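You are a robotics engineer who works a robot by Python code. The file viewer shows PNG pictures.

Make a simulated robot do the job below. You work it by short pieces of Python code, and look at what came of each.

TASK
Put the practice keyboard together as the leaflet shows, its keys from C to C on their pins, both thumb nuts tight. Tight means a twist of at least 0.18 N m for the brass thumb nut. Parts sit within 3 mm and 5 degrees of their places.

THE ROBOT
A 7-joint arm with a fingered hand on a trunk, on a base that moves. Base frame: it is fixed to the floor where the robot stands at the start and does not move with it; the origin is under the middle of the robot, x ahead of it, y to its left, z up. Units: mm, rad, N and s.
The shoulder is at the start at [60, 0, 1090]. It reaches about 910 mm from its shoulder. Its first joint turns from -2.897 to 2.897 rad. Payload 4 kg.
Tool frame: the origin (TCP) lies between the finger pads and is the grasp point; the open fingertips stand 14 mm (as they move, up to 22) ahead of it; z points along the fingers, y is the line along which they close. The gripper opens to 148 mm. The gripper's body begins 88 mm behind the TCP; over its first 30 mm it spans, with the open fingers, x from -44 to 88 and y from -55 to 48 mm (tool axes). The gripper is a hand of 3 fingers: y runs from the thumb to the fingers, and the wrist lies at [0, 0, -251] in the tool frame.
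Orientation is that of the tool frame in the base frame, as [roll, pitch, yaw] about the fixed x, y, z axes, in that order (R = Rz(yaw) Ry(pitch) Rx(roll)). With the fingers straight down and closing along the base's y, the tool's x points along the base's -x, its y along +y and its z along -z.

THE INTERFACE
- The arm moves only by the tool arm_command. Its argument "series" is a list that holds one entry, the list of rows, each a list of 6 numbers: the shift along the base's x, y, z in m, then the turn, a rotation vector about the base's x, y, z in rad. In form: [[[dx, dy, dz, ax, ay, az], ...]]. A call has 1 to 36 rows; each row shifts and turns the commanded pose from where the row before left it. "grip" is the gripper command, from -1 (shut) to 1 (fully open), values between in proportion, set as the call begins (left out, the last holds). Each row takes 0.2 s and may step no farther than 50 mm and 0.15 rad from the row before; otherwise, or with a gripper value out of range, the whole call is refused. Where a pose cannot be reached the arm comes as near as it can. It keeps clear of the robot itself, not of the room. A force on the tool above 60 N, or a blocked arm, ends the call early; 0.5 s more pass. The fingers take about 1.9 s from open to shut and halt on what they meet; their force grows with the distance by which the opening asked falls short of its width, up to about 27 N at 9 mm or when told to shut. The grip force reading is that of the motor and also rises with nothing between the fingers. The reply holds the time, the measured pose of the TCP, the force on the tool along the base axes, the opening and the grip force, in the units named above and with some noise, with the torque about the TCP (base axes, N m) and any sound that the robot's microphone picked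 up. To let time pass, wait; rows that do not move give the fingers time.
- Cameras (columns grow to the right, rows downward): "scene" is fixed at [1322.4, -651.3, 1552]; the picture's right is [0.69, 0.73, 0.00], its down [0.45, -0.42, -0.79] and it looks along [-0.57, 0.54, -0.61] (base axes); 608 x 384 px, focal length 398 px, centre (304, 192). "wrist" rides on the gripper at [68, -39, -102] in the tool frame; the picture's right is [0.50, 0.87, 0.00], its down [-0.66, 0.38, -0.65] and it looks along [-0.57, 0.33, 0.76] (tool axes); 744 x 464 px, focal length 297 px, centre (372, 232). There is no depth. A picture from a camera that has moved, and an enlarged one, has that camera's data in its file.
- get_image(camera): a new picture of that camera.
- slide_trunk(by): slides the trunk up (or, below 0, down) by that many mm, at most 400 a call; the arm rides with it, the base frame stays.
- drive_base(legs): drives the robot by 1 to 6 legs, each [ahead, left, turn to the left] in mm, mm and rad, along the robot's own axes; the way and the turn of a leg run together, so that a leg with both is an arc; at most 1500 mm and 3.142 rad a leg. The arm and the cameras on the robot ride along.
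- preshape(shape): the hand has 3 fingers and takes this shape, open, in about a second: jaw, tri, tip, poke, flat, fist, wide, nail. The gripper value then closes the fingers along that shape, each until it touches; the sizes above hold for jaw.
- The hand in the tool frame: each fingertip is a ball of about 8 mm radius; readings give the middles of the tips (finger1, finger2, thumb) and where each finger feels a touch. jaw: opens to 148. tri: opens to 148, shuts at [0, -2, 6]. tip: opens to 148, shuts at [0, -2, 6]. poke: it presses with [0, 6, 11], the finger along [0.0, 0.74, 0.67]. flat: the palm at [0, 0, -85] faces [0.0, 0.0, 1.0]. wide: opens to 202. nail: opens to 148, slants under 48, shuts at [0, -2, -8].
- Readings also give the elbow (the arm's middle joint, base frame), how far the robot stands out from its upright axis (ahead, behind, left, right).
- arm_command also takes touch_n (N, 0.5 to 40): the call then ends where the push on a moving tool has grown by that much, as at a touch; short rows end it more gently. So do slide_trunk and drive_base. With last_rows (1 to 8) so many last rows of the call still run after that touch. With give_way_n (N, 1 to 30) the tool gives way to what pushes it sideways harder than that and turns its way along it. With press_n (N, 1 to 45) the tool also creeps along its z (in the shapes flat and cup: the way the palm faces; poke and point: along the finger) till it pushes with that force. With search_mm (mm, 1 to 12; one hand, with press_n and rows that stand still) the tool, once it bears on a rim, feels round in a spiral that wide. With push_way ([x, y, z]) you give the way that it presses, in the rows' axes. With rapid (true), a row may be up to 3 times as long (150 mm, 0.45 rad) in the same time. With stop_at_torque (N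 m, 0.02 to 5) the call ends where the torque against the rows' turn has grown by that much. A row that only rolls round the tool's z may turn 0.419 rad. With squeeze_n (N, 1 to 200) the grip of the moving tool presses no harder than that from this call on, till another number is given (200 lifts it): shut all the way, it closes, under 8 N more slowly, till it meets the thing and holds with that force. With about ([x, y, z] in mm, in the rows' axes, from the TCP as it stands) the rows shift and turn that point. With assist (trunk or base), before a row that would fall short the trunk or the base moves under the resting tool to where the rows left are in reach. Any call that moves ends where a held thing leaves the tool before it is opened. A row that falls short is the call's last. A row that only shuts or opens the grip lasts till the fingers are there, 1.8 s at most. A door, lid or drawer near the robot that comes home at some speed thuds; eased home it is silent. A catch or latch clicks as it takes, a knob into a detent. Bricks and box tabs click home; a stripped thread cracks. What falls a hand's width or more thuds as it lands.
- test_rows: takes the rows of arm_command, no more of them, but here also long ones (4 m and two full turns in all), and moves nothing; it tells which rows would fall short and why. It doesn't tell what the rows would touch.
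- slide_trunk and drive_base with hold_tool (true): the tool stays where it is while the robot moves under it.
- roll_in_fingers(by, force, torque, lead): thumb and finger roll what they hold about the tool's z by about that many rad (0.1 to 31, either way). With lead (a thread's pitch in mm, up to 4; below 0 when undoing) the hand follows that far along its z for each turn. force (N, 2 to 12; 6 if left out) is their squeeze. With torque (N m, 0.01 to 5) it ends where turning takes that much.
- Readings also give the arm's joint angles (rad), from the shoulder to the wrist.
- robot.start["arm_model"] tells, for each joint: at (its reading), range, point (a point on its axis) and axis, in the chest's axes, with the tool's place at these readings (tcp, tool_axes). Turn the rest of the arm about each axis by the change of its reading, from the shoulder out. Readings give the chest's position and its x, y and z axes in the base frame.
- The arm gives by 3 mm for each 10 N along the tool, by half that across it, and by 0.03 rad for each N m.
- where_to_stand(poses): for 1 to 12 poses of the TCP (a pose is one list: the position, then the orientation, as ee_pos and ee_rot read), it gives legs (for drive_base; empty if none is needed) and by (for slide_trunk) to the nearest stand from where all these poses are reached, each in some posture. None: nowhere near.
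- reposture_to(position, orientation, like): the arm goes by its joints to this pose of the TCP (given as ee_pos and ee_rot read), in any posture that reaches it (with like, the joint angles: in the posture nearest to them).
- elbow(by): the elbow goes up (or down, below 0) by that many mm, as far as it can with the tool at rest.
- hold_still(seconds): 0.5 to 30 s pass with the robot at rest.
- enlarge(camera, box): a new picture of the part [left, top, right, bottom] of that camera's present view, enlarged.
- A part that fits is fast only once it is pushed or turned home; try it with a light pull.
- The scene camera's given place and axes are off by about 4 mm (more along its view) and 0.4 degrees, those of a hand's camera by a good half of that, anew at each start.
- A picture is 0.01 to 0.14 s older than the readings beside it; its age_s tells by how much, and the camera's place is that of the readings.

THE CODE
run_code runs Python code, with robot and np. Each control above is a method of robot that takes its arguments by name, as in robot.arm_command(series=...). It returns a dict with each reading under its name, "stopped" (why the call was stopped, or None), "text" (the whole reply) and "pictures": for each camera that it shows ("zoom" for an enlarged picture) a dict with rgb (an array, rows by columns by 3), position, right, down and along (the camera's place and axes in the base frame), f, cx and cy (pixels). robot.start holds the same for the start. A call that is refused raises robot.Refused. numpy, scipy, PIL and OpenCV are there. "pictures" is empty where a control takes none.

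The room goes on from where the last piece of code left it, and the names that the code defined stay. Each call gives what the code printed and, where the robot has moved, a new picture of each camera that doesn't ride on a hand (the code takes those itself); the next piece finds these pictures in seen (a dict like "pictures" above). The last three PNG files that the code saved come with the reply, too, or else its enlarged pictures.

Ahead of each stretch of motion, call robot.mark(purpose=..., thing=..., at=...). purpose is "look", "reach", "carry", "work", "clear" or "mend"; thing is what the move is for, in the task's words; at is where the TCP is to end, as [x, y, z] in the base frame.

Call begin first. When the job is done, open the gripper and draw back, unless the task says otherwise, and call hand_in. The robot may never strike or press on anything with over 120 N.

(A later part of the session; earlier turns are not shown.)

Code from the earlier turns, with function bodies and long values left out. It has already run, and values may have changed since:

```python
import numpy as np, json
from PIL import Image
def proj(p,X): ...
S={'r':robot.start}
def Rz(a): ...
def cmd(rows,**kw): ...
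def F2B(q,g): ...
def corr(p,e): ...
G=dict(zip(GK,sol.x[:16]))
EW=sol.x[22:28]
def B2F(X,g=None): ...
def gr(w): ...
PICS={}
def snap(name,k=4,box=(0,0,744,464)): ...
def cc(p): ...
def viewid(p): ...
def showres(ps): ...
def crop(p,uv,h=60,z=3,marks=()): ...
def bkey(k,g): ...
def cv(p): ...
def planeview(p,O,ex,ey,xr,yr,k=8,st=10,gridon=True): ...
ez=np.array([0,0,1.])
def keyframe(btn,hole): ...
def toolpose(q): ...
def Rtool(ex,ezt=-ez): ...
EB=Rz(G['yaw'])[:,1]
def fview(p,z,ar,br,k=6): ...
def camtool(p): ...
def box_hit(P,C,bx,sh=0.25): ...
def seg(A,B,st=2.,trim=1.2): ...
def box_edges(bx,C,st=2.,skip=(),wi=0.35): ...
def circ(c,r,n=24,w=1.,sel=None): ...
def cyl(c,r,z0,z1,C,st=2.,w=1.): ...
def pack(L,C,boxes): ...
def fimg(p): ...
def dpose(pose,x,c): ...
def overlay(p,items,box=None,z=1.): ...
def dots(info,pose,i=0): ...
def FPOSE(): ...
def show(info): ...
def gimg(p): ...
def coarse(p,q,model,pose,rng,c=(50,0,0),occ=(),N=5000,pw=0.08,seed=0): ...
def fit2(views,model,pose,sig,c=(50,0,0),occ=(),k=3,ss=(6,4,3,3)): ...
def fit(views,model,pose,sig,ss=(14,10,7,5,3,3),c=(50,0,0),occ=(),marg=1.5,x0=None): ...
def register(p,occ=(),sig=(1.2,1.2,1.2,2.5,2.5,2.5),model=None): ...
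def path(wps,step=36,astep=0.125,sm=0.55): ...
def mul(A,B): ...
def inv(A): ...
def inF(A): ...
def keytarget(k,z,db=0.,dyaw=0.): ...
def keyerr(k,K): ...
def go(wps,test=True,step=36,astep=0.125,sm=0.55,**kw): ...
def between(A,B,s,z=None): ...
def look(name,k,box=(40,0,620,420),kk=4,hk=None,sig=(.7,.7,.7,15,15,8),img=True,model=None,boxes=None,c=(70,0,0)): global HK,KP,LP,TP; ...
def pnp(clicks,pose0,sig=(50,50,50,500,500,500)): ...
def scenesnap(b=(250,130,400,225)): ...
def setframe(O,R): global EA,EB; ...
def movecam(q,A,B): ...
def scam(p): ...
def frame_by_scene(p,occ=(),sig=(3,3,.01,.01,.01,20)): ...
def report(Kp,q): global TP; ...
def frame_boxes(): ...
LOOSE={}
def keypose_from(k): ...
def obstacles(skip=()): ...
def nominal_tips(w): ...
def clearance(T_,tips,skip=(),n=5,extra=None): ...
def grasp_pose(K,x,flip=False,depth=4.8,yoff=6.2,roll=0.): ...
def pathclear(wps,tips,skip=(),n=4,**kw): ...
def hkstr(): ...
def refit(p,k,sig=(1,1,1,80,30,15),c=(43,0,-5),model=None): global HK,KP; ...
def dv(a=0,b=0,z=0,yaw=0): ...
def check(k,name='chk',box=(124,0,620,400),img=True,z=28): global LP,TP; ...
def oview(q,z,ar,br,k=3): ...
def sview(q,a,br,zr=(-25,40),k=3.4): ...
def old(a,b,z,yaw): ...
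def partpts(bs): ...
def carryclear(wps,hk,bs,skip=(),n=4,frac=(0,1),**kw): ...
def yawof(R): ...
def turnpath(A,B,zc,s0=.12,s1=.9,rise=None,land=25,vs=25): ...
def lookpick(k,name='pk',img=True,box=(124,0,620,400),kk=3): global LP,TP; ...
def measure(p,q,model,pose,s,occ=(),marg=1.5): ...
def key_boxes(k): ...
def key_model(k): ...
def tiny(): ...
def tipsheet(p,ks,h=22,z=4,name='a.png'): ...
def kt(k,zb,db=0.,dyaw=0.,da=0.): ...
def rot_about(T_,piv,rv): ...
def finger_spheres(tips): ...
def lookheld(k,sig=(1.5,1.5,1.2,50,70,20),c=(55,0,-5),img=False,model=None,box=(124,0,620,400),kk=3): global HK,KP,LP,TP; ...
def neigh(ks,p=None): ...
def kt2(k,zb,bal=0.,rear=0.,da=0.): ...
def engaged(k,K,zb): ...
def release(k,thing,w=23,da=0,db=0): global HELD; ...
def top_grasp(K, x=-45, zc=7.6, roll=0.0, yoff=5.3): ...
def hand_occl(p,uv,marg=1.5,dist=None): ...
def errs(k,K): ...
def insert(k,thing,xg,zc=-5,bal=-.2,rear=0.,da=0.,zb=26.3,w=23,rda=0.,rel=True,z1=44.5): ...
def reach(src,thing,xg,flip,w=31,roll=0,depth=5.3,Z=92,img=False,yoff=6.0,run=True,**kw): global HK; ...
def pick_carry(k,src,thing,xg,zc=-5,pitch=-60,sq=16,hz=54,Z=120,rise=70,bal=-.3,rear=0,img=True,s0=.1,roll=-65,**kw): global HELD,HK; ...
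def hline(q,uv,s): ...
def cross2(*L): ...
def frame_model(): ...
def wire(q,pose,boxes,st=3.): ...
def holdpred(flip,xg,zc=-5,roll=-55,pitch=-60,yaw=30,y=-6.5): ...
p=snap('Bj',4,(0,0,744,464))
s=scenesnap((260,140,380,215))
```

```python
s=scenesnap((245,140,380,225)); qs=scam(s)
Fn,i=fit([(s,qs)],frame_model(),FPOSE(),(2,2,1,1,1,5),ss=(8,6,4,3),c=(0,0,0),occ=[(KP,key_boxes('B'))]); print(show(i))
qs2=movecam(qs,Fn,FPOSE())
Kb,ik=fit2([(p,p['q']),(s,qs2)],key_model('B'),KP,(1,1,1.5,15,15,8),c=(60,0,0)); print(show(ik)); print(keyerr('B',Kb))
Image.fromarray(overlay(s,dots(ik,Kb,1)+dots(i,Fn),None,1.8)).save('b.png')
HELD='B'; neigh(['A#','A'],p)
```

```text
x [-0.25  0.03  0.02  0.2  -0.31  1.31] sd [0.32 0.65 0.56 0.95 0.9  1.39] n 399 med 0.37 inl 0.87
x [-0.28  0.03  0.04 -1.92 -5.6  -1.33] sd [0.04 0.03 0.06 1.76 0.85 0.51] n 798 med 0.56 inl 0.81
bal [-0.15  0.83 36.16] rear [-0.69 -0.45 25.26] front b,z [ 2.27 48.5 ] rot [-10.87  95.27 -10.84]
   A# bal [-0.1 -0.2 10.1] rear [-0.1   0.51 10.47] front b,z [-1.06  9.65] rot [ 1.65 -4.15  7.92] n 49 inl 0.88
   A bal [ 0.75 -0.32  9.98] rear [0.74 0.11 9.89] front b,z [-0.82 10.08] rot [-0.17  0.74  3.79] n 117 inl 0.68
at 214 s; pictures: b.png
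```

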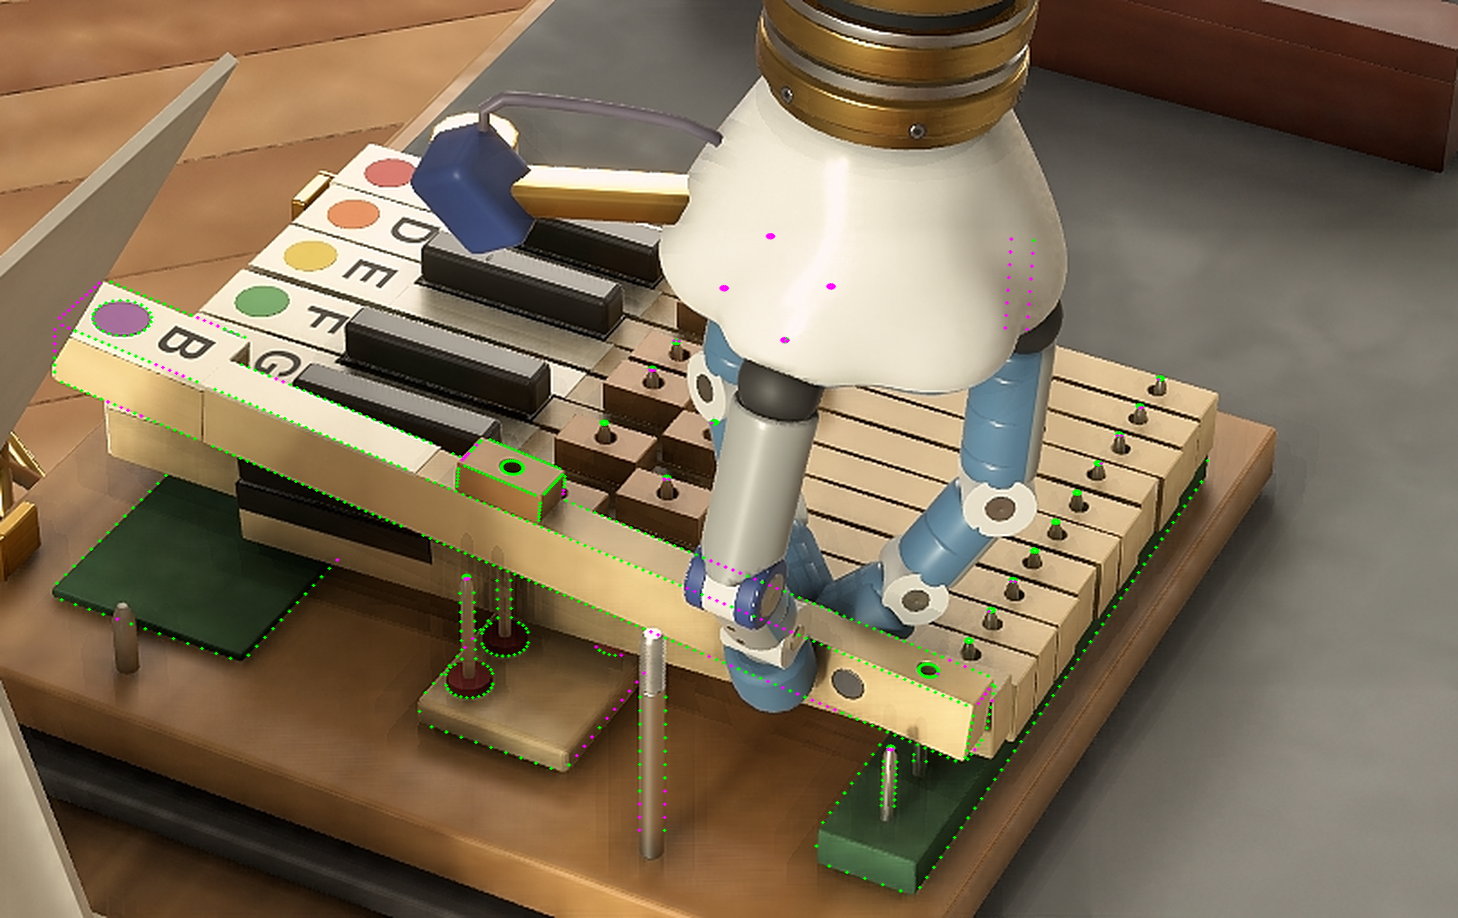

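```python
KP=Kb; TP=toolpose(p['q']); HK=mul(inv(TP),KP)
piv=F2B([115,bkey('B',G),30],G)
T2=rot_about(TP,piv,[0,0,.014]); T2=(T2[0]+EB*.1,T2[1])
robot.mark(purpose='mend',thing='B key',at=list(T2[0]))
r=cmd([list(np.r_[(T2[0]-TP[0])/1000,0,0,.014]),[0]*6])
# the key may be anywhere between tilted and level: try both starts
p=snap('h',4,(124,0,620,400)); q=corr(p,EW)
for dp in (0,-.05,-.095):
    hk=mul(HK,rot_about((np.zeros(3),np.eye(3)),np.array([81,0,-5.]),[0,dp,0]))
    K,ik=fit2([(p,q)],key_model('B'),mul(toolpose(q),hk),(.7,.7,.7,15,25,15),c=(81,0,-5)); print(dp,show(ik),ik['sc'])
tiny()
```

```text
t 215.0 pos [760.0, -58.4, 894.0] rot [-3.092, -0.069, -2.822] F [2.3, 1.5, 2.9] M [-0.01, -0.01, 0.03] w 12.9 gf 17.5 stop None
0 x [  0.35  -0.05  -0.32   4.06   7.15 -11.85] sd [0.04 0.04 0.13 2.32 2.73 0.84] n 261 med 0.53 inl 0.72 0.8248274745721623
-0.05 x [  0.4   -0.09  -0.23   6.98  62.32 -10.57] sd [0.04 0.04 0.13 2.31 2.6  0.77] n 256 med 0.45 inl 0.73 0.8014781603778189
-0.095 x [  0.39  -0.08  -0.29   6.1  106.31 -10.97] sd [0.03 0.04 0.13 2.35 2.67 0.78] n 257 med 0.48 inl 0.73 0.7616390843137425
at 215 s; pictures: scene, t.png
```

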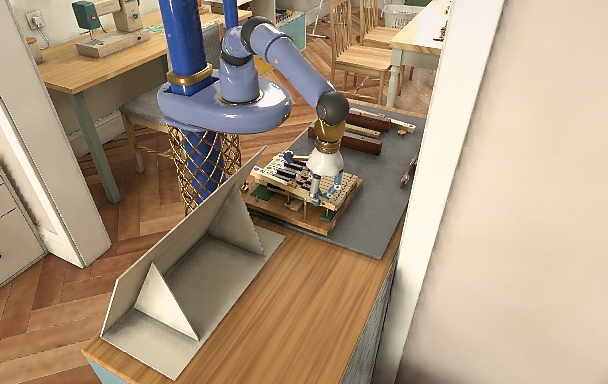

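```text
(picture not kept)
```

```python
def lookmulti(k,c,starts=(0,-.05,-.095)):
    global HK
    p=snap('h',4,(124,0,620,400)); q=corr(p,EW); best=None
    for dp in starts:
        hk=mul(HK,rot_about((np.zeros(3),np.eye(3)),np.array(c,float),[0,dp,0]))
        K,ik=fit2([(p,q)],key_model(k),mul(toolpose(q),hk),(.7,.7,.7,15,25,15),c=c)
        if best is None or ik['sc']>best[0]: best=(ik['sc'],mul(inv(toolpose(q)),K))
    HK=best[1]; look('h',k,sig=(.7,.7,.7,15,25,15),c=c,box=(124,0,620,400),img=False); print(hkstr()); tiny()
r=cmd([dv(1.0,-1.5,1.0),[0]*6,[0]*6])
lookmulti('B',(81,0,-5))
```

```text
t 215.7 pos [758.9, -60.3, 892.1] rot [-3.095, -0.07, -2.823] F [-2.0, 3.0, -0.2] M [0.04, -0.01, 0.04] w 12.8 gf 17.7 stop None
part  x [-0.02  0.02 -0.05 -1.05 -2.05 -0.48] sd [0.03 0.05 0.15 2.82 4.26 1.15] n 253 med 0.40 inl 0.66 0.83
frame x [-0.37  0.77  0.22  0.26 -0.01 -0.48] sd [0.22 0.22 0.18 1.71 1.47 0.87] n 134 med 0.46 inl 0.78 0.56
bal [ 0.07 -0.74 29.51] rear [-0.03 -0.7  25.77] front b,z [-0.77 33.72] rot [-4.3  32.62  0.14]
in hand [81.29 -7.25  1.07] [-42.77 -35.88 -10.91]
at 216 s; pictures: scene, t.png
```

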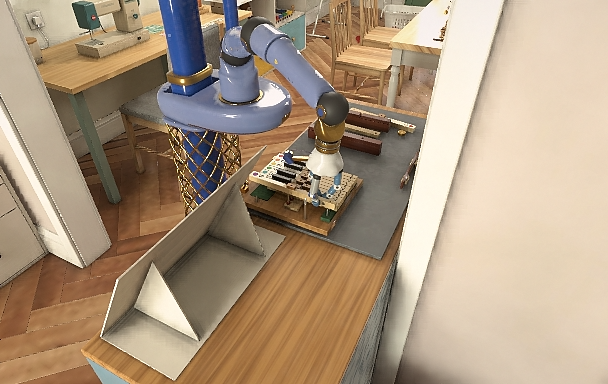

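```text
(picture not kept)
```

```python
release('B','B key',w=21,db=.8)
```

```text
t 217.6 pos [759.1, -59.7, 918.7] rot [-3.092, -0.067, -2.822] F [-0.1, 0.5, 0.2] M [0.01, 0.0, 0.01] w 20.3 gf 0.0 stop None
frame x [-0.59  0.67  0.32  0.47  0.2  -1.02] sd [0.25 0.21 0.19 1.43 1.42 0.7 ] n 188 med 0.46 inl 0.77
key x [ 0.67  0.36 -0.13 -1.05 -2.54  0.03] sd [0.05 0.09 0.43 3.07 6.59 1.34] n 189 med 0.40 inl 0.74 0.79
B bal [0.72 0.34 9.74] rear [ 0.72  0.35 10.04] front b,z [0.34 9.41] rot [-1.05 -2.54  0.03]
at 218 s; pictures: scene, a.png
```

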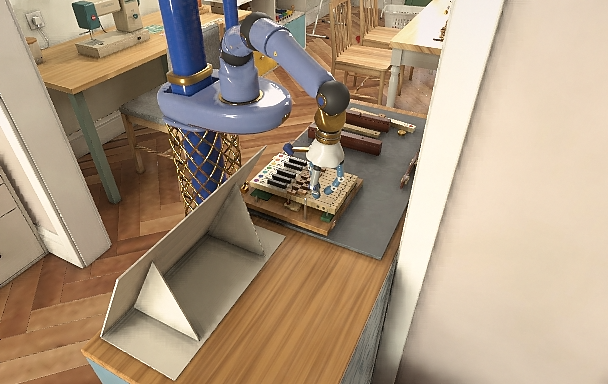

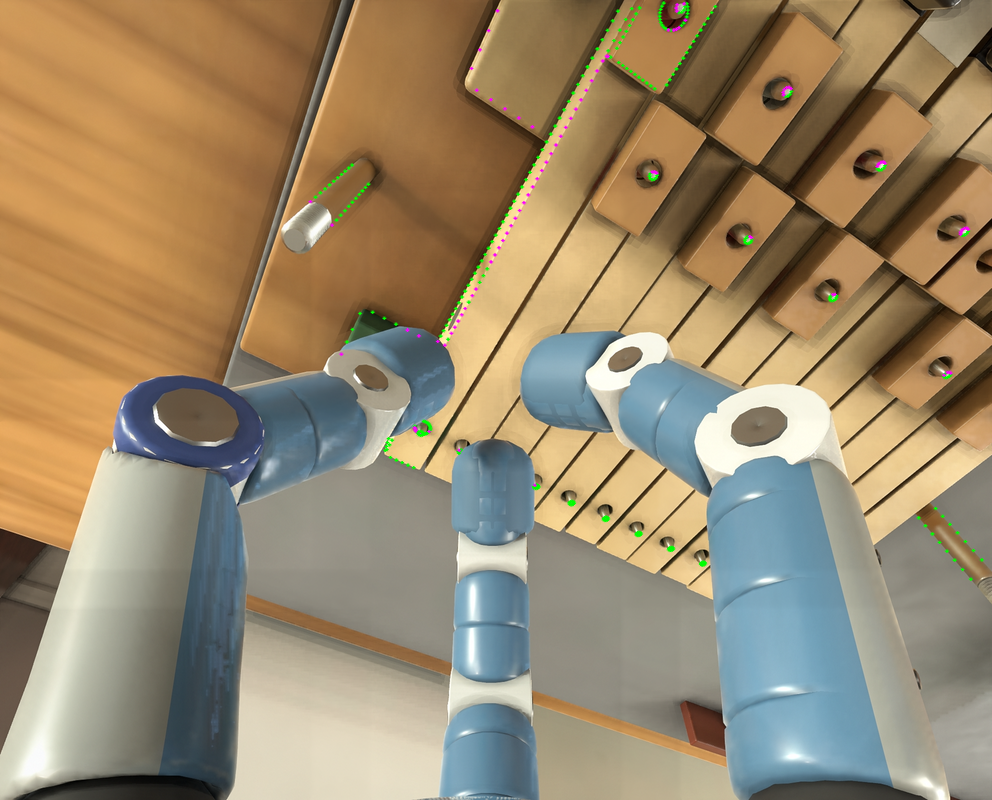

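```python
HKs=HK
for flip in (True,False):
  for xg in (25,30,35,40,55,60,65,70):
    Tg=grasp_pose(LOOSE['C2'][0],xg,flip=flip,depth=5.5,yoff=8)
    HK=holdpred(flip,xg,pitch=-2.5*(xg-15),y=-9,yaw=0,roll=-40); Tp=kt2('C2',26.5)
    print(flip,xg,B2F(Tg[0]),round(yawof(Tg[1])),clearance(Tg,nominal_tips(44),n=2,skip=('mat','C2'))[:3]); print('    place',clearance(Tp,nominal_tips(40),n=4), clearance(Tp,[[6,5.5,3],[-6,5.5,3],[0,-27,5]],n=2))
HK=HKs
```

```text
True 25 [ 29.41 520.54  -2.6 ] -186 [('ch2/f1', 2.6), ('mat/f1', 3.9)]
    place [('key B/f1', -7.3), ('pin B/f1', -5.2), ('key B/f2', 0.5), ('key A#/f2', 0.9)] [('key B/f1', -0.2), ('key A#/f2', 3.1)]
True 30 [ 24.44 521.1   -2.6 ] -186 [('ch2/f1', 3.1), ('mat/f1', 3.9)]
    place [('key B/f1', -7.0), ('pin B/f1', -3.6), ('key B/f2', 0.2), ('key A#/f1', 0.2)] [('key A#/f2', 3.1), ('key B/f1', 3.6)]
True 35 [ 19.48 521.67  -2.6 ] -186 [('ch2/f1', 3.6), ('mat/f1', 3.9)]
    place [('key B/f1', -6.7), ('key A#/f1', -3.9), ('key B/f2', -0.1), ('pin B/f1', 0.1)] [('key A#/f1', 3.4), ('key B/f2', 4.1)]
True 40 [ 14.51 522.23  -2.6 ] -186 [('mat/f1', 3.9), ('ch2/f1', 4.1)]
    place [('key A#/f1', -4.9), ('key B/f1', -3.7), ('key B/f2', -0.4), ('key A#/f2', 0.1)] [('key A#/f1', 3.4), ('key B/f2', 4.0)]
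True 55 [ -0.4  523.91  -2.6 ] -186 [('mat/f1', 3.9), ('ch2/f1', 5.6)]
    place [('stud/th', -4.9), ('key A#/f1', -4.3), ('key B/f2', -1.3), ('pin A#/f1', -1.3)] [('stud/th', -5.1), ('key B/f2', 3.8)]
True 60 [ -5.37 524.48  -2.6 ] -186 [('mat/f1', 3.9), ('ch2/f1', 6.2)]
    place [('stud/th', -9.7), ('key A#/f1', -4.1), ('key B/f2', -1.6), ('key A#/f2', -1.1)] [('stud/th', -9.8), ('key B/f2', 3.7)]
True 65 [-10.33 525.04  -2.6 ] -186 [('mat/f1', 3.9), ('ch2/f1', 6.7)]
    place [('stud/th', -9.7), ('key A#/f1', -2.2), ('key B/f2', -1.9), ('key A#/f2', -1.3)] [('stud/th', -9.8), ('key B/f2', 3.7)]
True 70 [-15.3 525.6  -2.6] -186 [('mat/f1', 3.9), ('ch2/f1', 7.2)]
    place [('stud/th', -5.4), ('key B/f2', -2.2), ('key A#/f2', -1.6), ('key A#/f1', 2.1)] [('stud/th', -5.3), ('key B/f2', 3.6)]
False 25 [ 31.21 536.44  -2.6 ] -6 [('ch2/th', -0.8), ('mat/f1', 3.9)]
    place [('stud/f1', -8.1), ('key A#/th', -1.3), ('pin A#/th', 0.6), ('key B/th', 2.8)] [('stud/f1', -3.6), ('key A#/th', 0.0)]
False 30 [ 26.24 537.    -2.6 ] -6 [('ch2/th', -0.3), ('mat/f1', 3.9)]
    place [('stud/f1', -9.7), ('key A#/th', -1.3), ('pin A#/th', 1.3), ('key B/th', 2.8)] [('stud/f1', -7.5), ('key A#/th', 0.0)]
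False 35 [ 21.27 537.56  -2.6 ] -6 [('ch2/th', 0.2), ('mat/f1', 3.9)]
    place [('stud/f1', -9.5), ('key A#/th', -1.3), ('key B/th', 2.8), ('pin A#/th', 4.1)] [('stud/f1', -10.3), ('key A#/th', 0.0)]
False 40 [ 16.31 538.13  -2.6 ] -6 [('ch2/th', 0.6), ('mat/f1', 3.9)]
    place [('stud/f1', -8.6), ('key A#/th', -0.4), ('key B/th', 2.8), ('pin A#/th', 8.0)] [('stud/f1', -10.1), ('key A#/th', 0.8)]
False 55 [  1.4  539.81  -2.6 ] -6 [('ch2/th', 2.1), ('mat/f1', 3.9)]
    place [('key B/th', 2.8), ('stud/f1', 3.0), ('key A#/th', 4.6), ('key A/th', 14.7)] [('stud/f1', -4.5), ('key B/th', 3.7)]
False 60 [ -3.57 540.37  -2.6 ] -6 [('ch2/th', 2.5), ('mat/f1', 3.9)]
    place [('key B/th', 2.8), ('key A#/th', 4.6), ('stud/f1', 7.9), ('key A/th', 14.7)] [('stud/f1', -1.6), ('key B/th', 3.7)]
False 65 [ -8.54 540.94  -2.6 ] -6 [('ch2/th', 2.9), ('mat/f1', 3.9)]
    place [('key B/th', 2.8), ('key A#/th', 4.6), ('stud/f1', 12.9), ('key A/th', 14.7)] [('stud/f2', 0.5), ('key B/th', 3.7)]
False 70 [-13.5 541.5  -2.6] -6 [('ch2/th', 3.3), ('mat/f1', 3.9)]
    place [('key B/th', 2.8), ('key A#/th', 4.6), ('stud/f2', 8.4), ('key A/th', 14.7)] [('stud/f2', -2.9), ('key B/th', 3.7)]
at 218 s; pictures: none, as the robot has not moved
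```

```python
for roll in (-5,0,5):
    Tg=grasp_pose(LOOSE['C2'][0],1,flip=True,depth=2,yoff=7.5,roll=roll); print(roll,Rz(G['yaw']).T@Tg[1][:,2],clearance(Tg,nominal_tips(43),n=5))
Tg=grasp_pose(LOOSE['C2'][0],1,flip=True,depth=2,yoff=7.5,roll=0); H=(Tg[0]+ez*32,Tg[1])
wps=turnpath(TP,H,108,rise=20,land=30,s0=.1,s1=.9)
print(pathclear(wps,nominal_tips(43),n=5),pathclear(wps,nominal_tips(22),n=3))
print(robot.test_rows(series=[path(wps,44,.145)[:36]])['text'],len(path(wps,44,.145)))
```

```text
-5 [ 0.01  0.09 -1.  ] [('ch2/f1', -1.4), ('C2/th', 2.6), ('C2/f1', 3.3), ('mat/f1', 5.5), ('nut2/f1', 51.0)]
0 [ 0.  0. -1.] [('ch2/f1', 2.1), ('C2/th', 2.6), ('C2/f1', 3.0), ('mat/f1', 7.4), ('nut2/f1', 52.7)]
5 [-0.01 -0.09 -1.  ] [('C2/th', 2.5), ('C2/f1', 2.9), ('mat/th', 5.5), ('ch2/f1', 5.6), ('nut2/f1', 54.4)]
[('ch2/f1', 13.2), ('stud/th', 13.8), ('C2/th', 15.0), ('C2/f1', 23.0), ('rpin A/f2', 24.4)] [('C2/th', 12.4), ('ch2/f1', 18.3), ('stud/th', 20.1)]
every row is in reach
fingertips at the last pose, as now bent (base frame): [[560.0, 469.0, 878.0], [531.0, 463.0, 877.0], [540.0, 492.0, 877.0]] 27
at 218 s; pictures: scene
```

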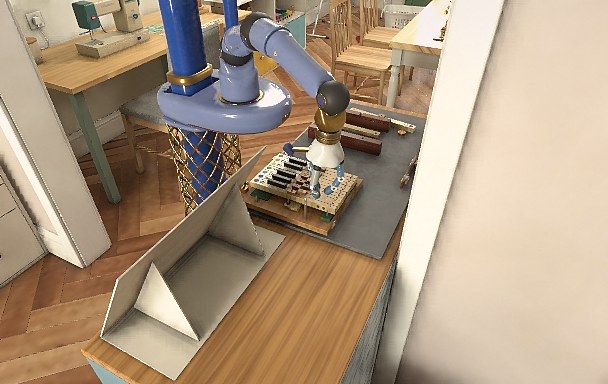

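```python
Tg=grasp_pose(LOOSE['C2'][0],1,flip=True,depth=2,yoff=7.5,roll=2); H=(Tg[0]+ez*30,Tg[1])
wps=turnpath(TP,H,108,rise=20,land=30,s0=.1,s1=.9)
robot.mark(purpose='reach',thing='high C key',at=list(Tg[0]))
r=go(wps,grip=gr(43),step=44,astep=.145); print(r['fingertips'])
K,HK=lookpick('C2',img=False,box=(60,0,680,440),kk=3); p=LP;q=p['q']
print(inF(K),inF(LOOSE['C2'][0]))
it=[(wire(q,*LOOSE[k],st=3),c) for k,c in [('ch2',(0,255,255))]]+[(wire(q,K,key_boxes('C2'),st=3),(0,255,0))]
Image.fromarray(overlay(p,it,None,.7)).save('a.png')
```

```text
t 223.5 pos [544.5, 475.0, 882.1] rot [3.108, 0.005, 0.223] F [0.1, -0.6, 0.1] M [-0.03, -0.01, 0.01] w 42.8 gf 0.0 stop None
   rows 27 joints [-0.499, 0.74, -0.091, 1.543, 0.045, 0.883, 2.086]
[[25.1, 14.9, 5.9], [-25.8, 15.2, 6.0], [-0.1, -28.9, 6.2]]
x [ 1.56 -0.45  0.89  5.11  4.01 -6.1 ] sd [0.2  0.09 0.26 3.3  1.64 0.61] n 412 med 0.15 inl 0.94 0.8 key in tool [ 0.32 -6.53 32.58] [28.6   8.42  9.85]
(array([ 53.63, 526.06,  -1.55]), array([  -5.63,    8.06, 3022.85])) (array([ 55.15, 525.68,  -2.6 ]), array([   0.  ,    0.  , 3028.97]))
at 223 s; pictures: scene, a.png
```

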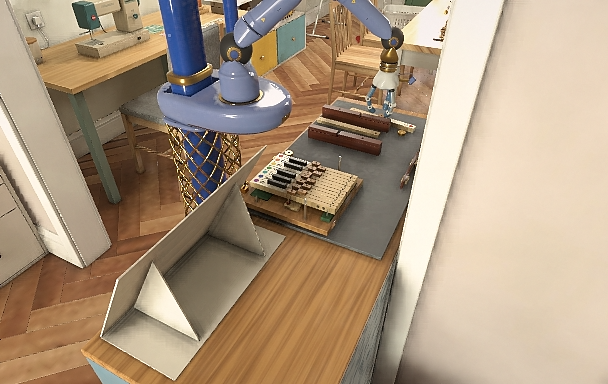

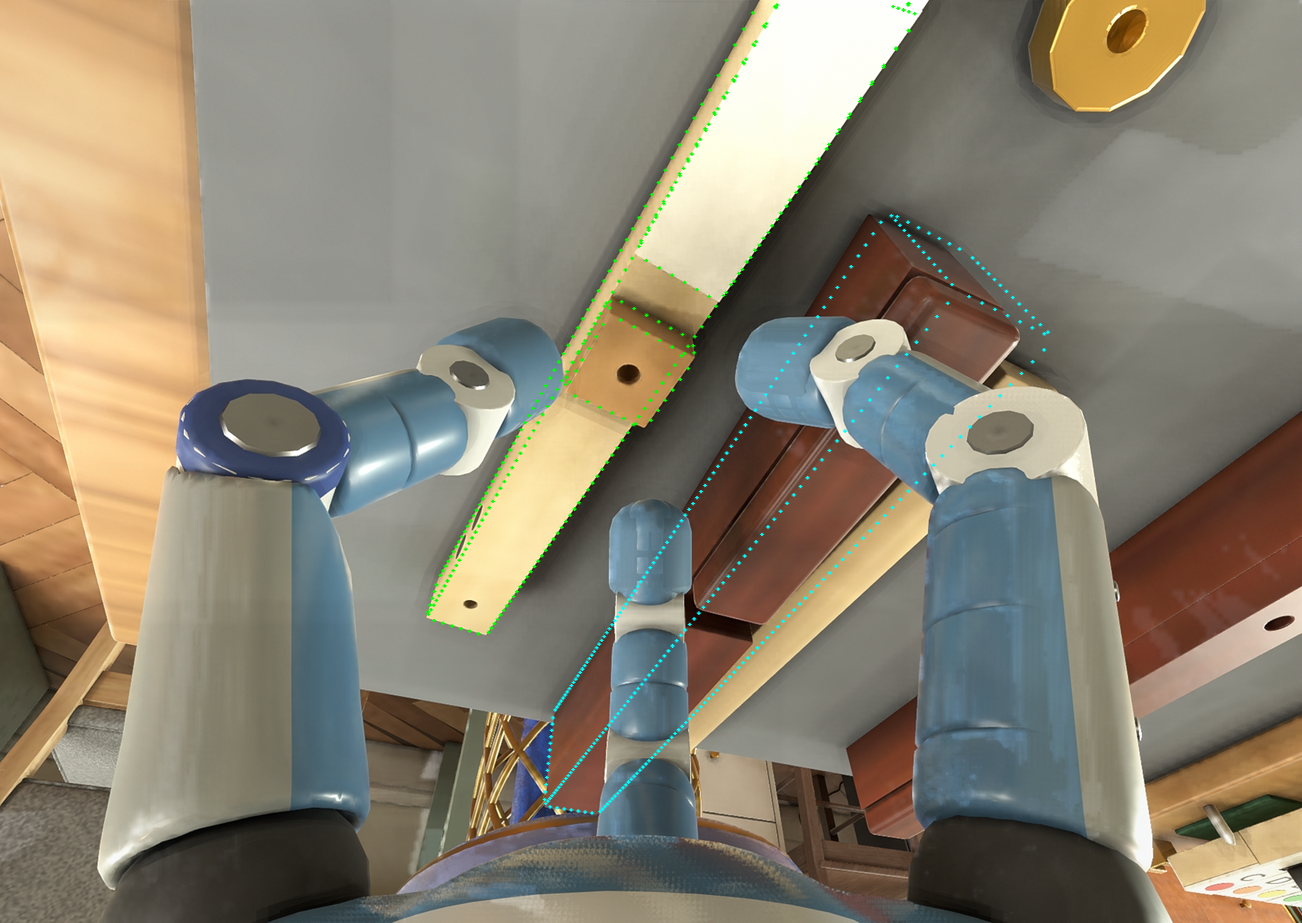

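```python
PICS['c2h']=p
print(list(PICS.keys()))
Image.fromarray(overlay(p,[],(800,200,1860,1250),1.1)).save('a.png')
s=scenesnap((295,90,425,170)); Image.fromarray(overlay(s,[],None,1.9)).save('b.png'); PICS['sc_c2h']=s
```

```text
['w3', 'w4', 'w5', 'w6', 'w7', 'w8', 'w8f', 'w9', 'w10', 'w11', 'w12', 'w13', 'w14', 'w15', 'w16', 'w17', 'chk', 'pk', 'h', 'hh', 'k3a', 'k4', 'Bj', 'c2h']
at 223 s; pictures: a.png, b.png
```

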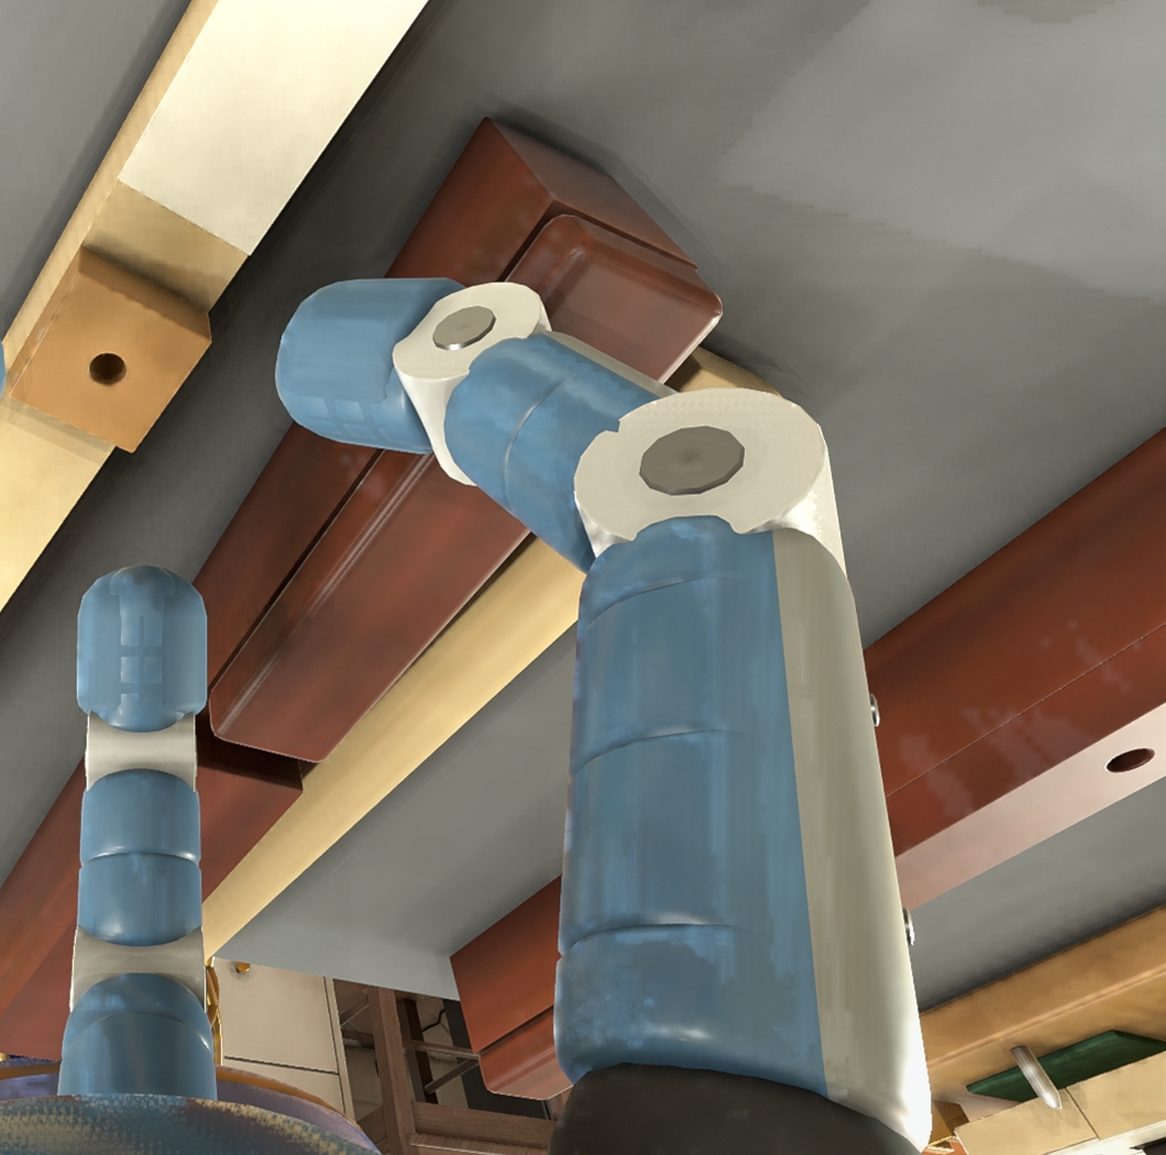

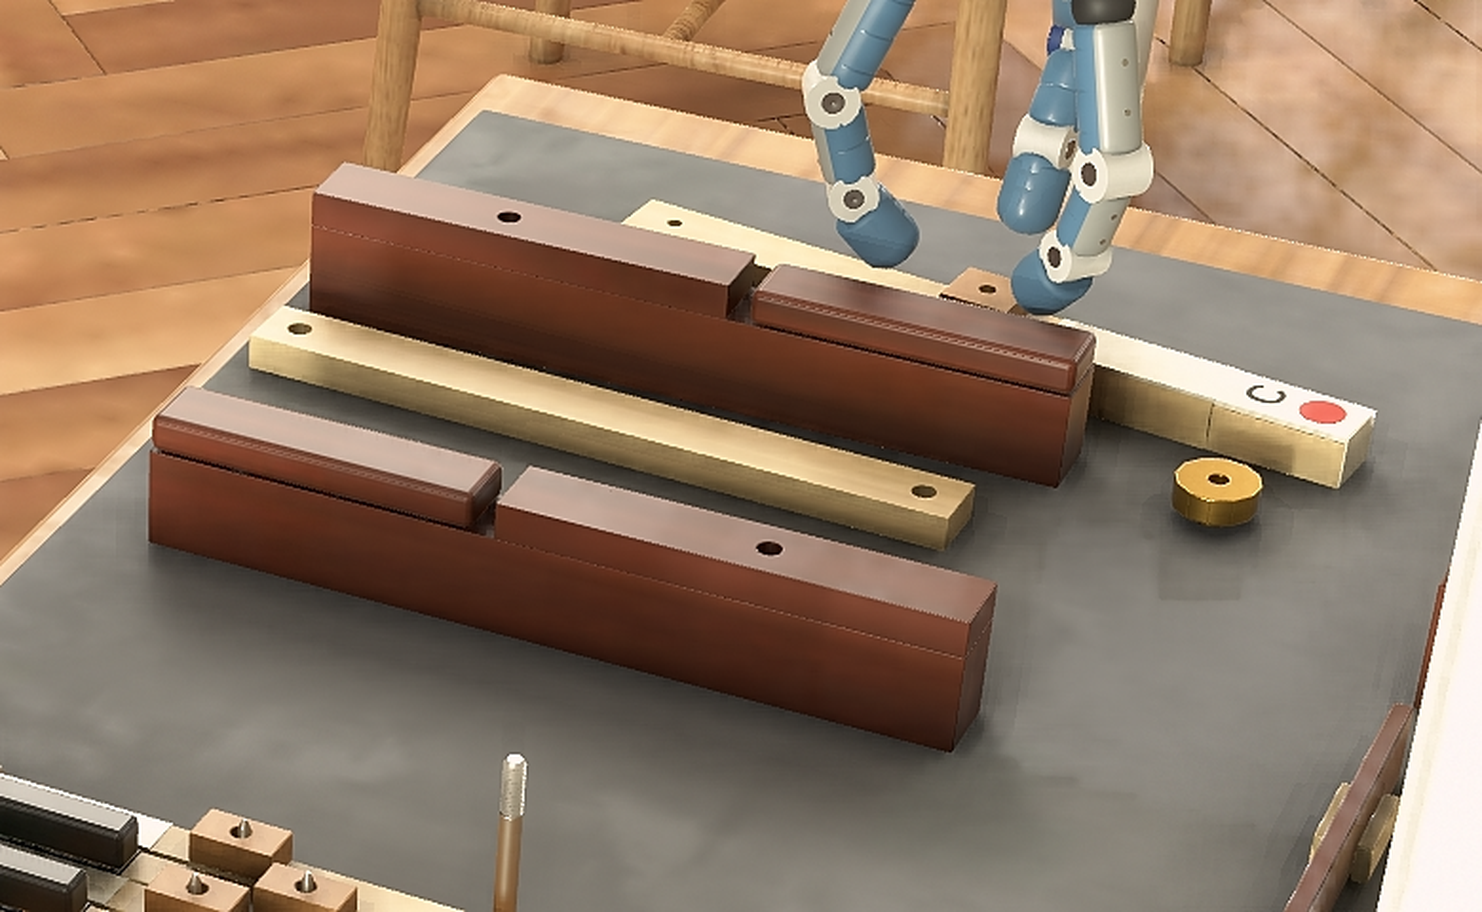

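```python
def fitdim(items,mk,D,AX,dsig,ss=(12,9,6,4,3,3),c=(0,0,0)):
    """items: list of dict(views,pose,sig,occ); mk(D)->model; AX: name->(axis,signs)"""
    D=dict(D); D0=dict(D); nm=list(AX); xs=[np.zeros(6) for _ in items]; n=len(items)*6+len(nm)
    for s in ss:
        model=mk(D); MM=[]
        for j,it in enumerate(items):
            for p,q in it['views']:
                M=measure(p,q,model,dpose(it['pose'],xs[j],c),s,it.get('occ',()),1.5)
                if not M: continue
                dP=np.zeros((len(nm),)+M['P'].shape)
                for i,k in enumerate(nm):
                    ax,sg=AX[k]
                    for s_ in sg: dP[i,np.abs(M['P'][:,ax]-s_*D[k])<1e-7,ax]=s_
                MM.append((j,q,M,dP))
        Dm=np.array([D[k] for k in nm]); z=np.r_[np.concatenate(xs),Dm]
        z0=np.r_[np.zeros(6*len(items)),[D0[k] for k in nm]]; sg=np.r_[np.concatenate([it['sig'] for it in items]),[dsig.get(k,2.) for k in nm]]
        def e(z):
            o=[]
            for j,q,M,dP in MM:
                O,R=dpose(items[j]['pose'],z[6*j:6*j+6],c); P=M['P']+np.tensordot(z[6*len(items):]-Dm,dP,1); o.append(((proj(q,O+P@R.T)-M['tgt'])*M['n']).sum(1))
            return np.concatenate(o)
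        W=np.concatenate([M['W'] for j,q,M,dP in MM])
        for _ in range(5):
            e0=e(z); J=np.stack([(e(z+np.eye(n)[i]*.01)-e0)/.01 for i in range(n)],1); w=W/(1+(e0/max(.9,s/4))**2)/4
            H=J.T@(J*w[:,None])+np.diag(1/sg**2); z=z-np.linalg.solve(H,J.T@(w*e0)+(z-z0)/sg**2)
        xs=[z[6*j:6*j+6] for j in range(len(items))]; D.update({k:float(v) for k,v in zip(nm,z[6*len(items):])})
    sd=np.sqrt(np.diag(np.linalg.inv(H))); print({k:(round(D[k],2),round(float(sd[6*len(items)+i]),2)) for i,k in enumerate(nm)}); print('med',np.median(np.abs(e(z)[W>.1])),xs)
    return [dpose(it['pose'],x,c) for it,x in zip(items,xs)],D
CH=dict(x0=-130.,x1=130.,w=12.6,zb=-44.,zs=-12.5,s0=-23.5,s1=-16.,zf=-.5)
def ch_boxes(D=None):
    D=D or CH; return [(D['x0'],D['x1'],-D['w'],D['w'],D['zb'],D['zs']),(D['s1'],D['x1'],-D['w'],D['w'],D['zs'],0.),(D['x0']+.5,D['s0'],-D['w']+.3,D['w']-.3,D['zs'],D['zf'])]
def ch_model(D=None):
    B=ch_boxes(D)
    def f(C):
        L=box_edges(B[0],C,st=3.,wi=.4)+box_edges(B[1],C,st=3.,wi=.4,skip=[(2,0)])+[circ((65,0,0),3.7,32,2.)]
        return pack(L,C,B)
    return f
s=PICS['sc_c2h']; qs=scam(s); pw=PICS['c2h']; pk=PICS['k3a']
oc=[(LOOSE['rail_'][0],LOOSE['rail_'][1])]
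items=[dict(views=[(s,qs),(pk,pk['q'])],pose=LOOSE['ch1'][0],sig=(3,3,.7,3,3,15)),dict(views=[(s,qs)],pose=LOOSE['ch2'][0],sig=(3,3,.7,3,3,15),occ=oc),dict(views=[(pw,pw['q'])],pose=LOOSE['ch2'][0],sig=(3,3,1.2,5,5,15),occ=oc)]
AX=dict(x0=(0,[1]),x1=(0,[1]),w=(1,[1,-1]),zb=(2,[1]),zs=(2,[1]),s1=(0,[1]))
ps,CH2=fitdim(items,ch_model,CH,AX,{},ss=(20,14,10,7,5,3,3))
for P_ in ps: print(inF(P_))
Image.fromarray(overlay(s,[(wire(qs,ps[0],ch_boxes(CH2)),(0,255,0)),(wire(qs,ps[1],ch_boxes(CH2)),(0,255,0))],None,1.9)).save('b.png')
Image.fromarray(overlay(pw,[(wire(pw['q'],ps[2],ch_boxes(CH2)),(0,255,0)),(wire(pw['q'],ps[0],ch_boxes(CH2)),(0,255,255))],(600,200,1860,1250),1.)).save('a.png')
```

```text
{'x0': (-130.0, 0.37), 'x1': (129.67, 0.26), 'w': (12.41, 0.06), 'zb': (-43.97, 0.18), 'zs': (-11.92, 0.2), 's1': (-15.69, 0.38)}
med 0.20765780001988288 [array([-0.12,  0.12,  0.17, -0.14,  0.05, -8.59]), array([-0.07, -0.77,  0.28, -0.18,  0.45, 20.36]), array([ 1.96, -1.79, -0.02,  0.4 , -1.49, 18.59])]
(array([ -4.06, 308.  ,  23.67]), array([-0.14,  0.05,  8.64]))
(array([-25.55, 468.17,  23.78]), array([    0.71,     0.27, -3127.57]))
(array([-27.58, 469.2 ,  23.48]), array([   -2.34,    -0.61, -3129.34]))
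at 223 s; pictures: b.png, a.png
```

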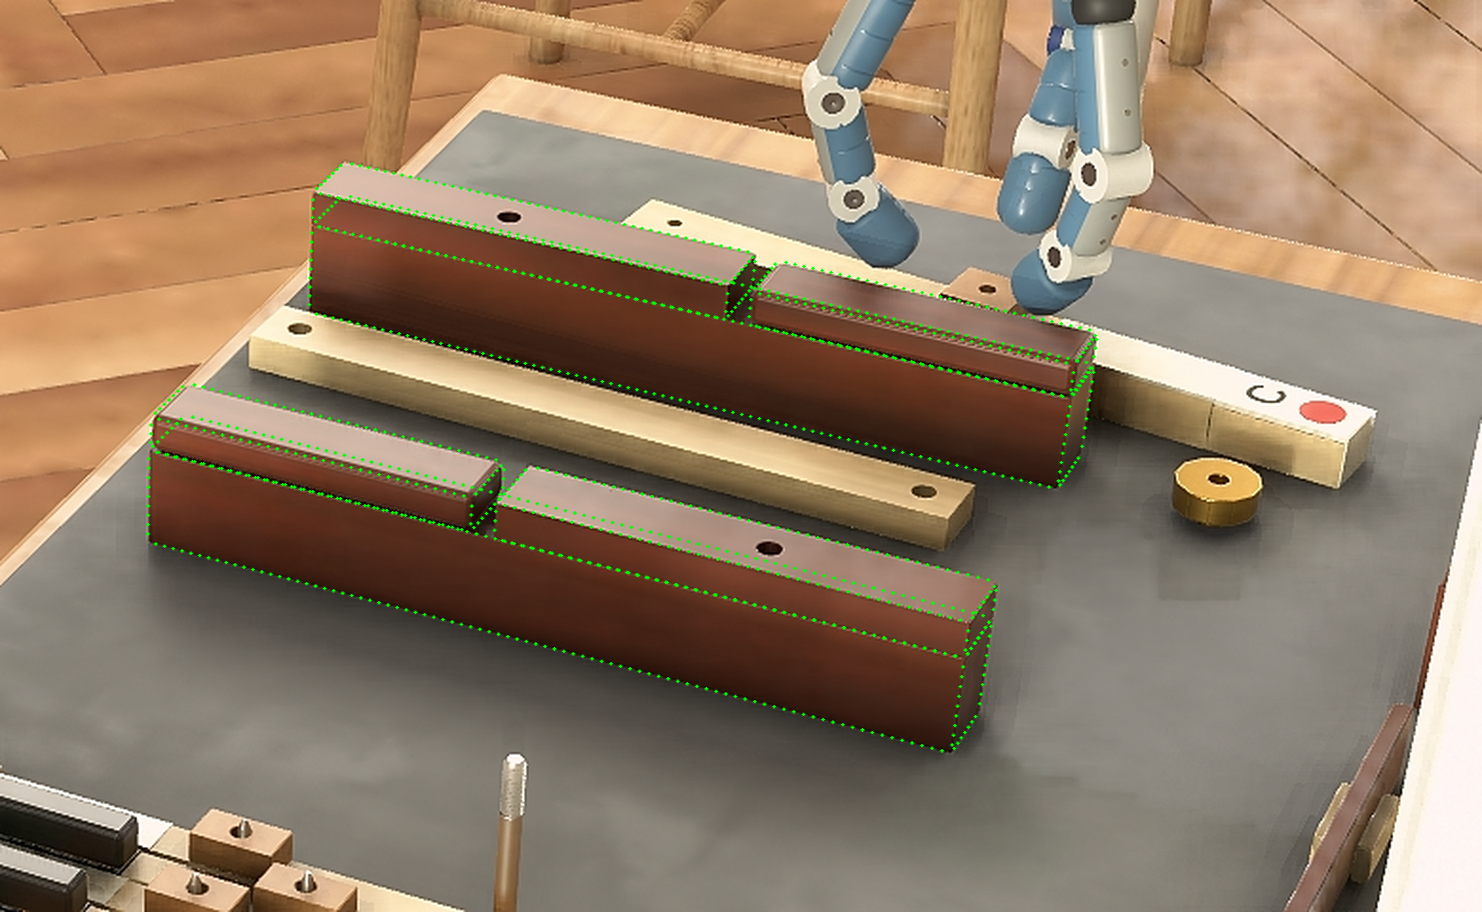

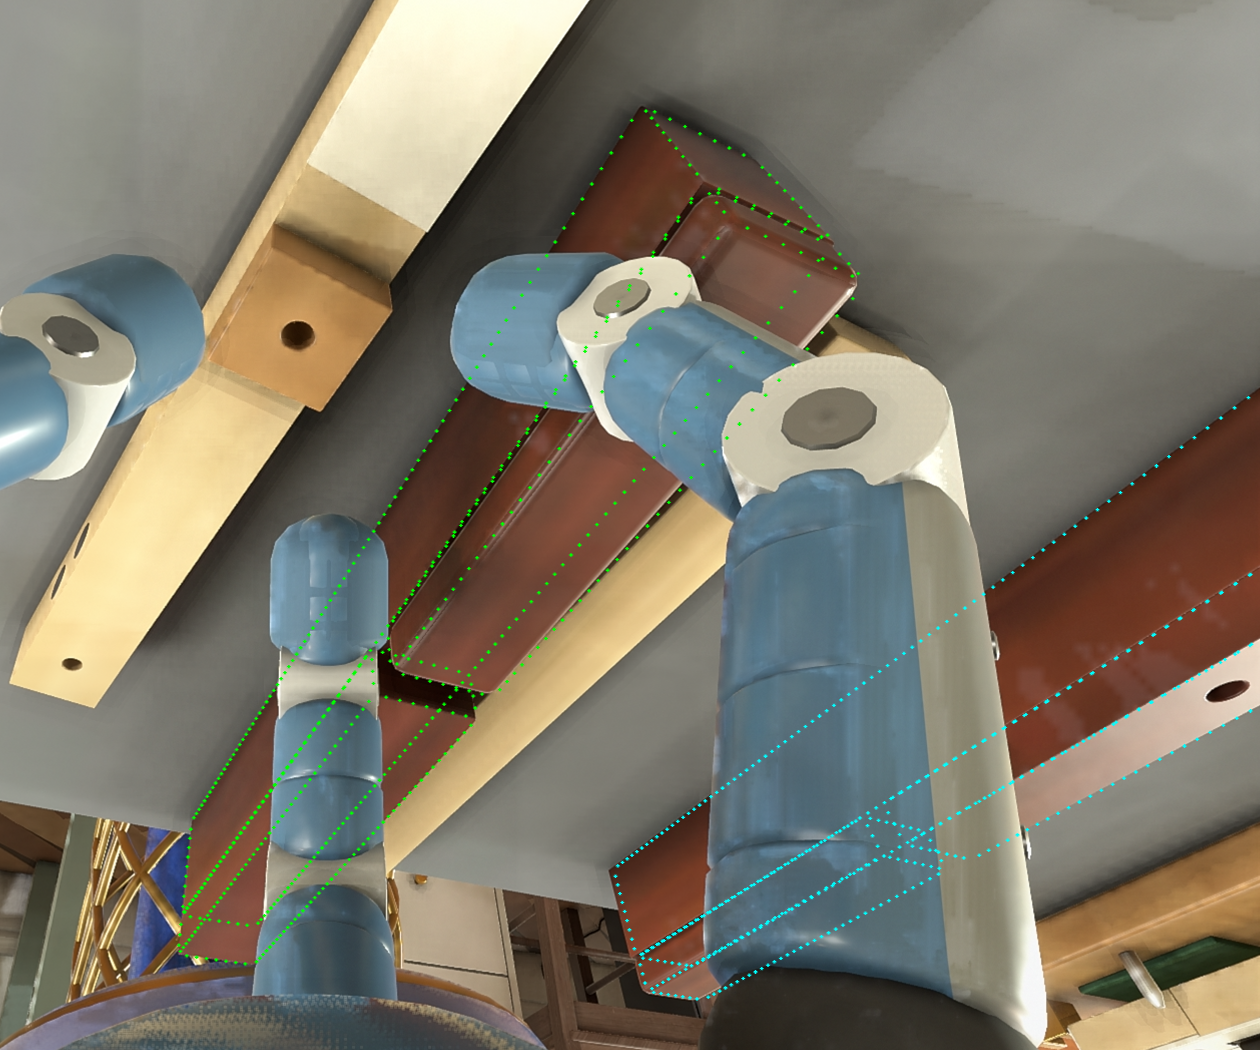

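```python
CH.update(x0=-130.,x1=130.,w=12.45,zb=-44.,zs=-12.,s1=-15.8,s0=-24.)
CH1s,CH2s=ps[0],ps[1]
LOOSE['ch1']=(ps[0],ch_boxes()); LOOSE['ch2']=(ps[2],ch_boxes())
K=(K[0],Rz(np.degrees(np.arctan2(K[1][1,0],K[1][0,0])))); LOOSE['C2']=(K,key_boxes('C2'))
tips=S['r']['fingertips']
for roll in (2,4,6,8):
  for yo in (6,7.5):
    Tg=grasp_pose(K,1,flip=True,depth=2.6,yoff=yo,roll=roll); print(roll,yo,clearance(Tg,tips,n=5))
```

```text
2 6 [('C2/f1', 1.6), ('ch2/f1', 2.2), ('C2/th', 4.2), ('mat/th', 6.8), ('ch2/f2', 19.1)]
2 7.5 [('ch2/f1', 0.8), ('C2/th', 2.0), ('C2/f1', 3.1), ('mat/th', 6.9), ('ch2/f2', 18.0)]
4 6 [('C2/f1', 1.5), ('ch2/f1', 3.5), ('C2/th', 4.4), ('mat/th', 6.1), ('ch2/f2', 20.6)]
4 7.5 [('C2/th', 1.9), ('ch2/f1', 2.1), ('C2/f1', 3.0), ('mat/th', 6.2), ('ch2/f2', 19.5)]
6 6 [('C2/f1', 1.5), ('C2/th', 4.7), ('ch2/f1', 4.8), ('mat/th', 5.3), ('ch2/f2', 22.1)]
6 7.5 [('C2/th', 1.9), ('C2/f1', 3.0), ('ch2/f1', 3.4), ('mat/th', 5.4), ('ch2/f2', 21.0)]
8 6 [('C2/f1', 1.4), ('mat/th', 4.5), ('C2/th', 5.0), ('ch2/f1', 6.0), ('ch2/f2', 23.5)]
8 7.5 [('C2/th', 1.7), ('C2/f1', 2.9), ('ch2/f1', 4.6), ('mat/th', 4.7), ('ch2/f2', 22.5)]
at 223 s; pictures: none, as the robot has not moved
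```

```python
Tg=grasp_pose(K,.5,flip=True,depth=2.4,yoff=6.8,roll=4)
r=go([TP,(Tg[0]+ez*15,Tg[1]),(Tg[0],Tg[1],8)],step=11); print(r.get('touch'))
K,HK=lookpick('C2',img=True)
```

```text
t 224.9 pos [545.0, 473.1, 851.0] rot [3.071, -0.003, 0.22] F [0.3, -0.1, -0.5] M [-0.04, 0.0, 0.01] w 42.8 gf 0.1 stop None
   rows 5 joints [-0.529, 0.799, -0.112, 1.541, 0.026, 0.84, 2.119]
None
x [-1.09  2.39  0.52  3.42  1.27 -0.69] sd [0.16 0.07 0.16 2.82 1.1  0.54] n 437 med 0.18 inl 0.88 0.82 key in tool [ 0.74 -7.54  2.92] [66.97 -0.28  5.38]
at 225 s; pictures: scene, a.png
```

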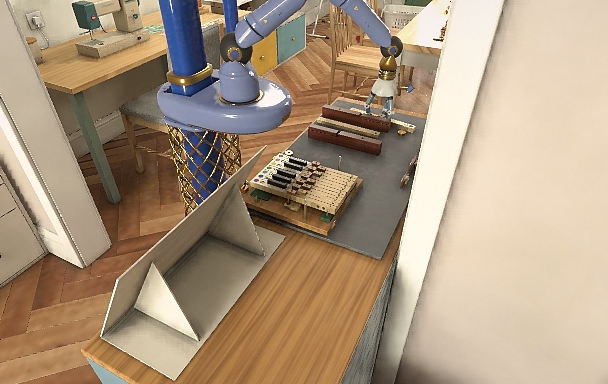

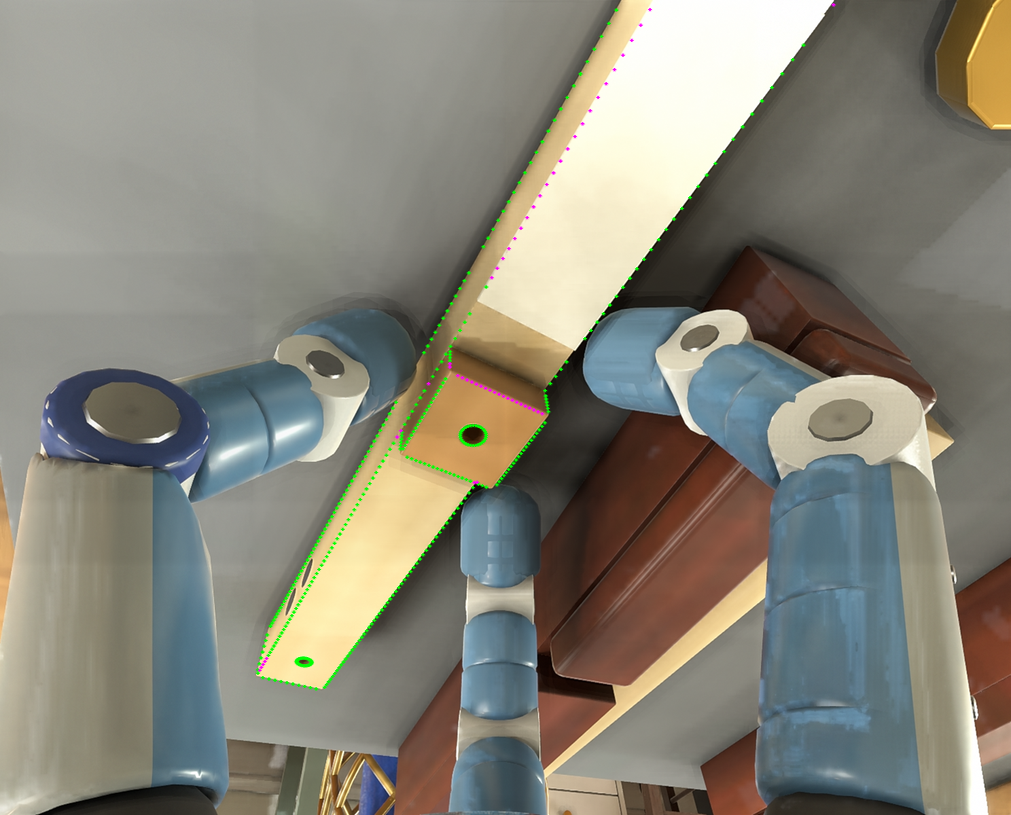

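```python
r=cmd([[0]*6]*4,grip=-1,squeeze_n=16); print(r['fingertips'],r['touch'])
lookheld('C2',sig=(1.5,4,1.5,70,15,25),c=(0,0,-3),img=True)
```

```text
t 226.6 pos [545.0, 473.1, 850.8] rot [3.071, -0.003, 0.22] F [0.4, -0.1, 0.7] M [0.02, 0.0, 0.01] w 24.7 gf 15.7 stop None
[[5.8, 8.1, 2.9], [-8.5, 8.0, 2.1], [-0.4, -24.5, 5.4]] [[4.6, 4.1, 5.9], [-5.6, 4.0, 3.8], [0.1, -19.5, 5.9]]
x [  1.17  -0.74   1.73 136.77  -1.29 -20.9 ] sd [0.19 0.09 0.23 2.85 1.21 0.52] n 431 med 0.23 inl 0.83 0.81 in hand [-0.42 -8.58  1.14] [-69.8   -2.63  26.18]
at 227 s; pictures: scene, a.png
```

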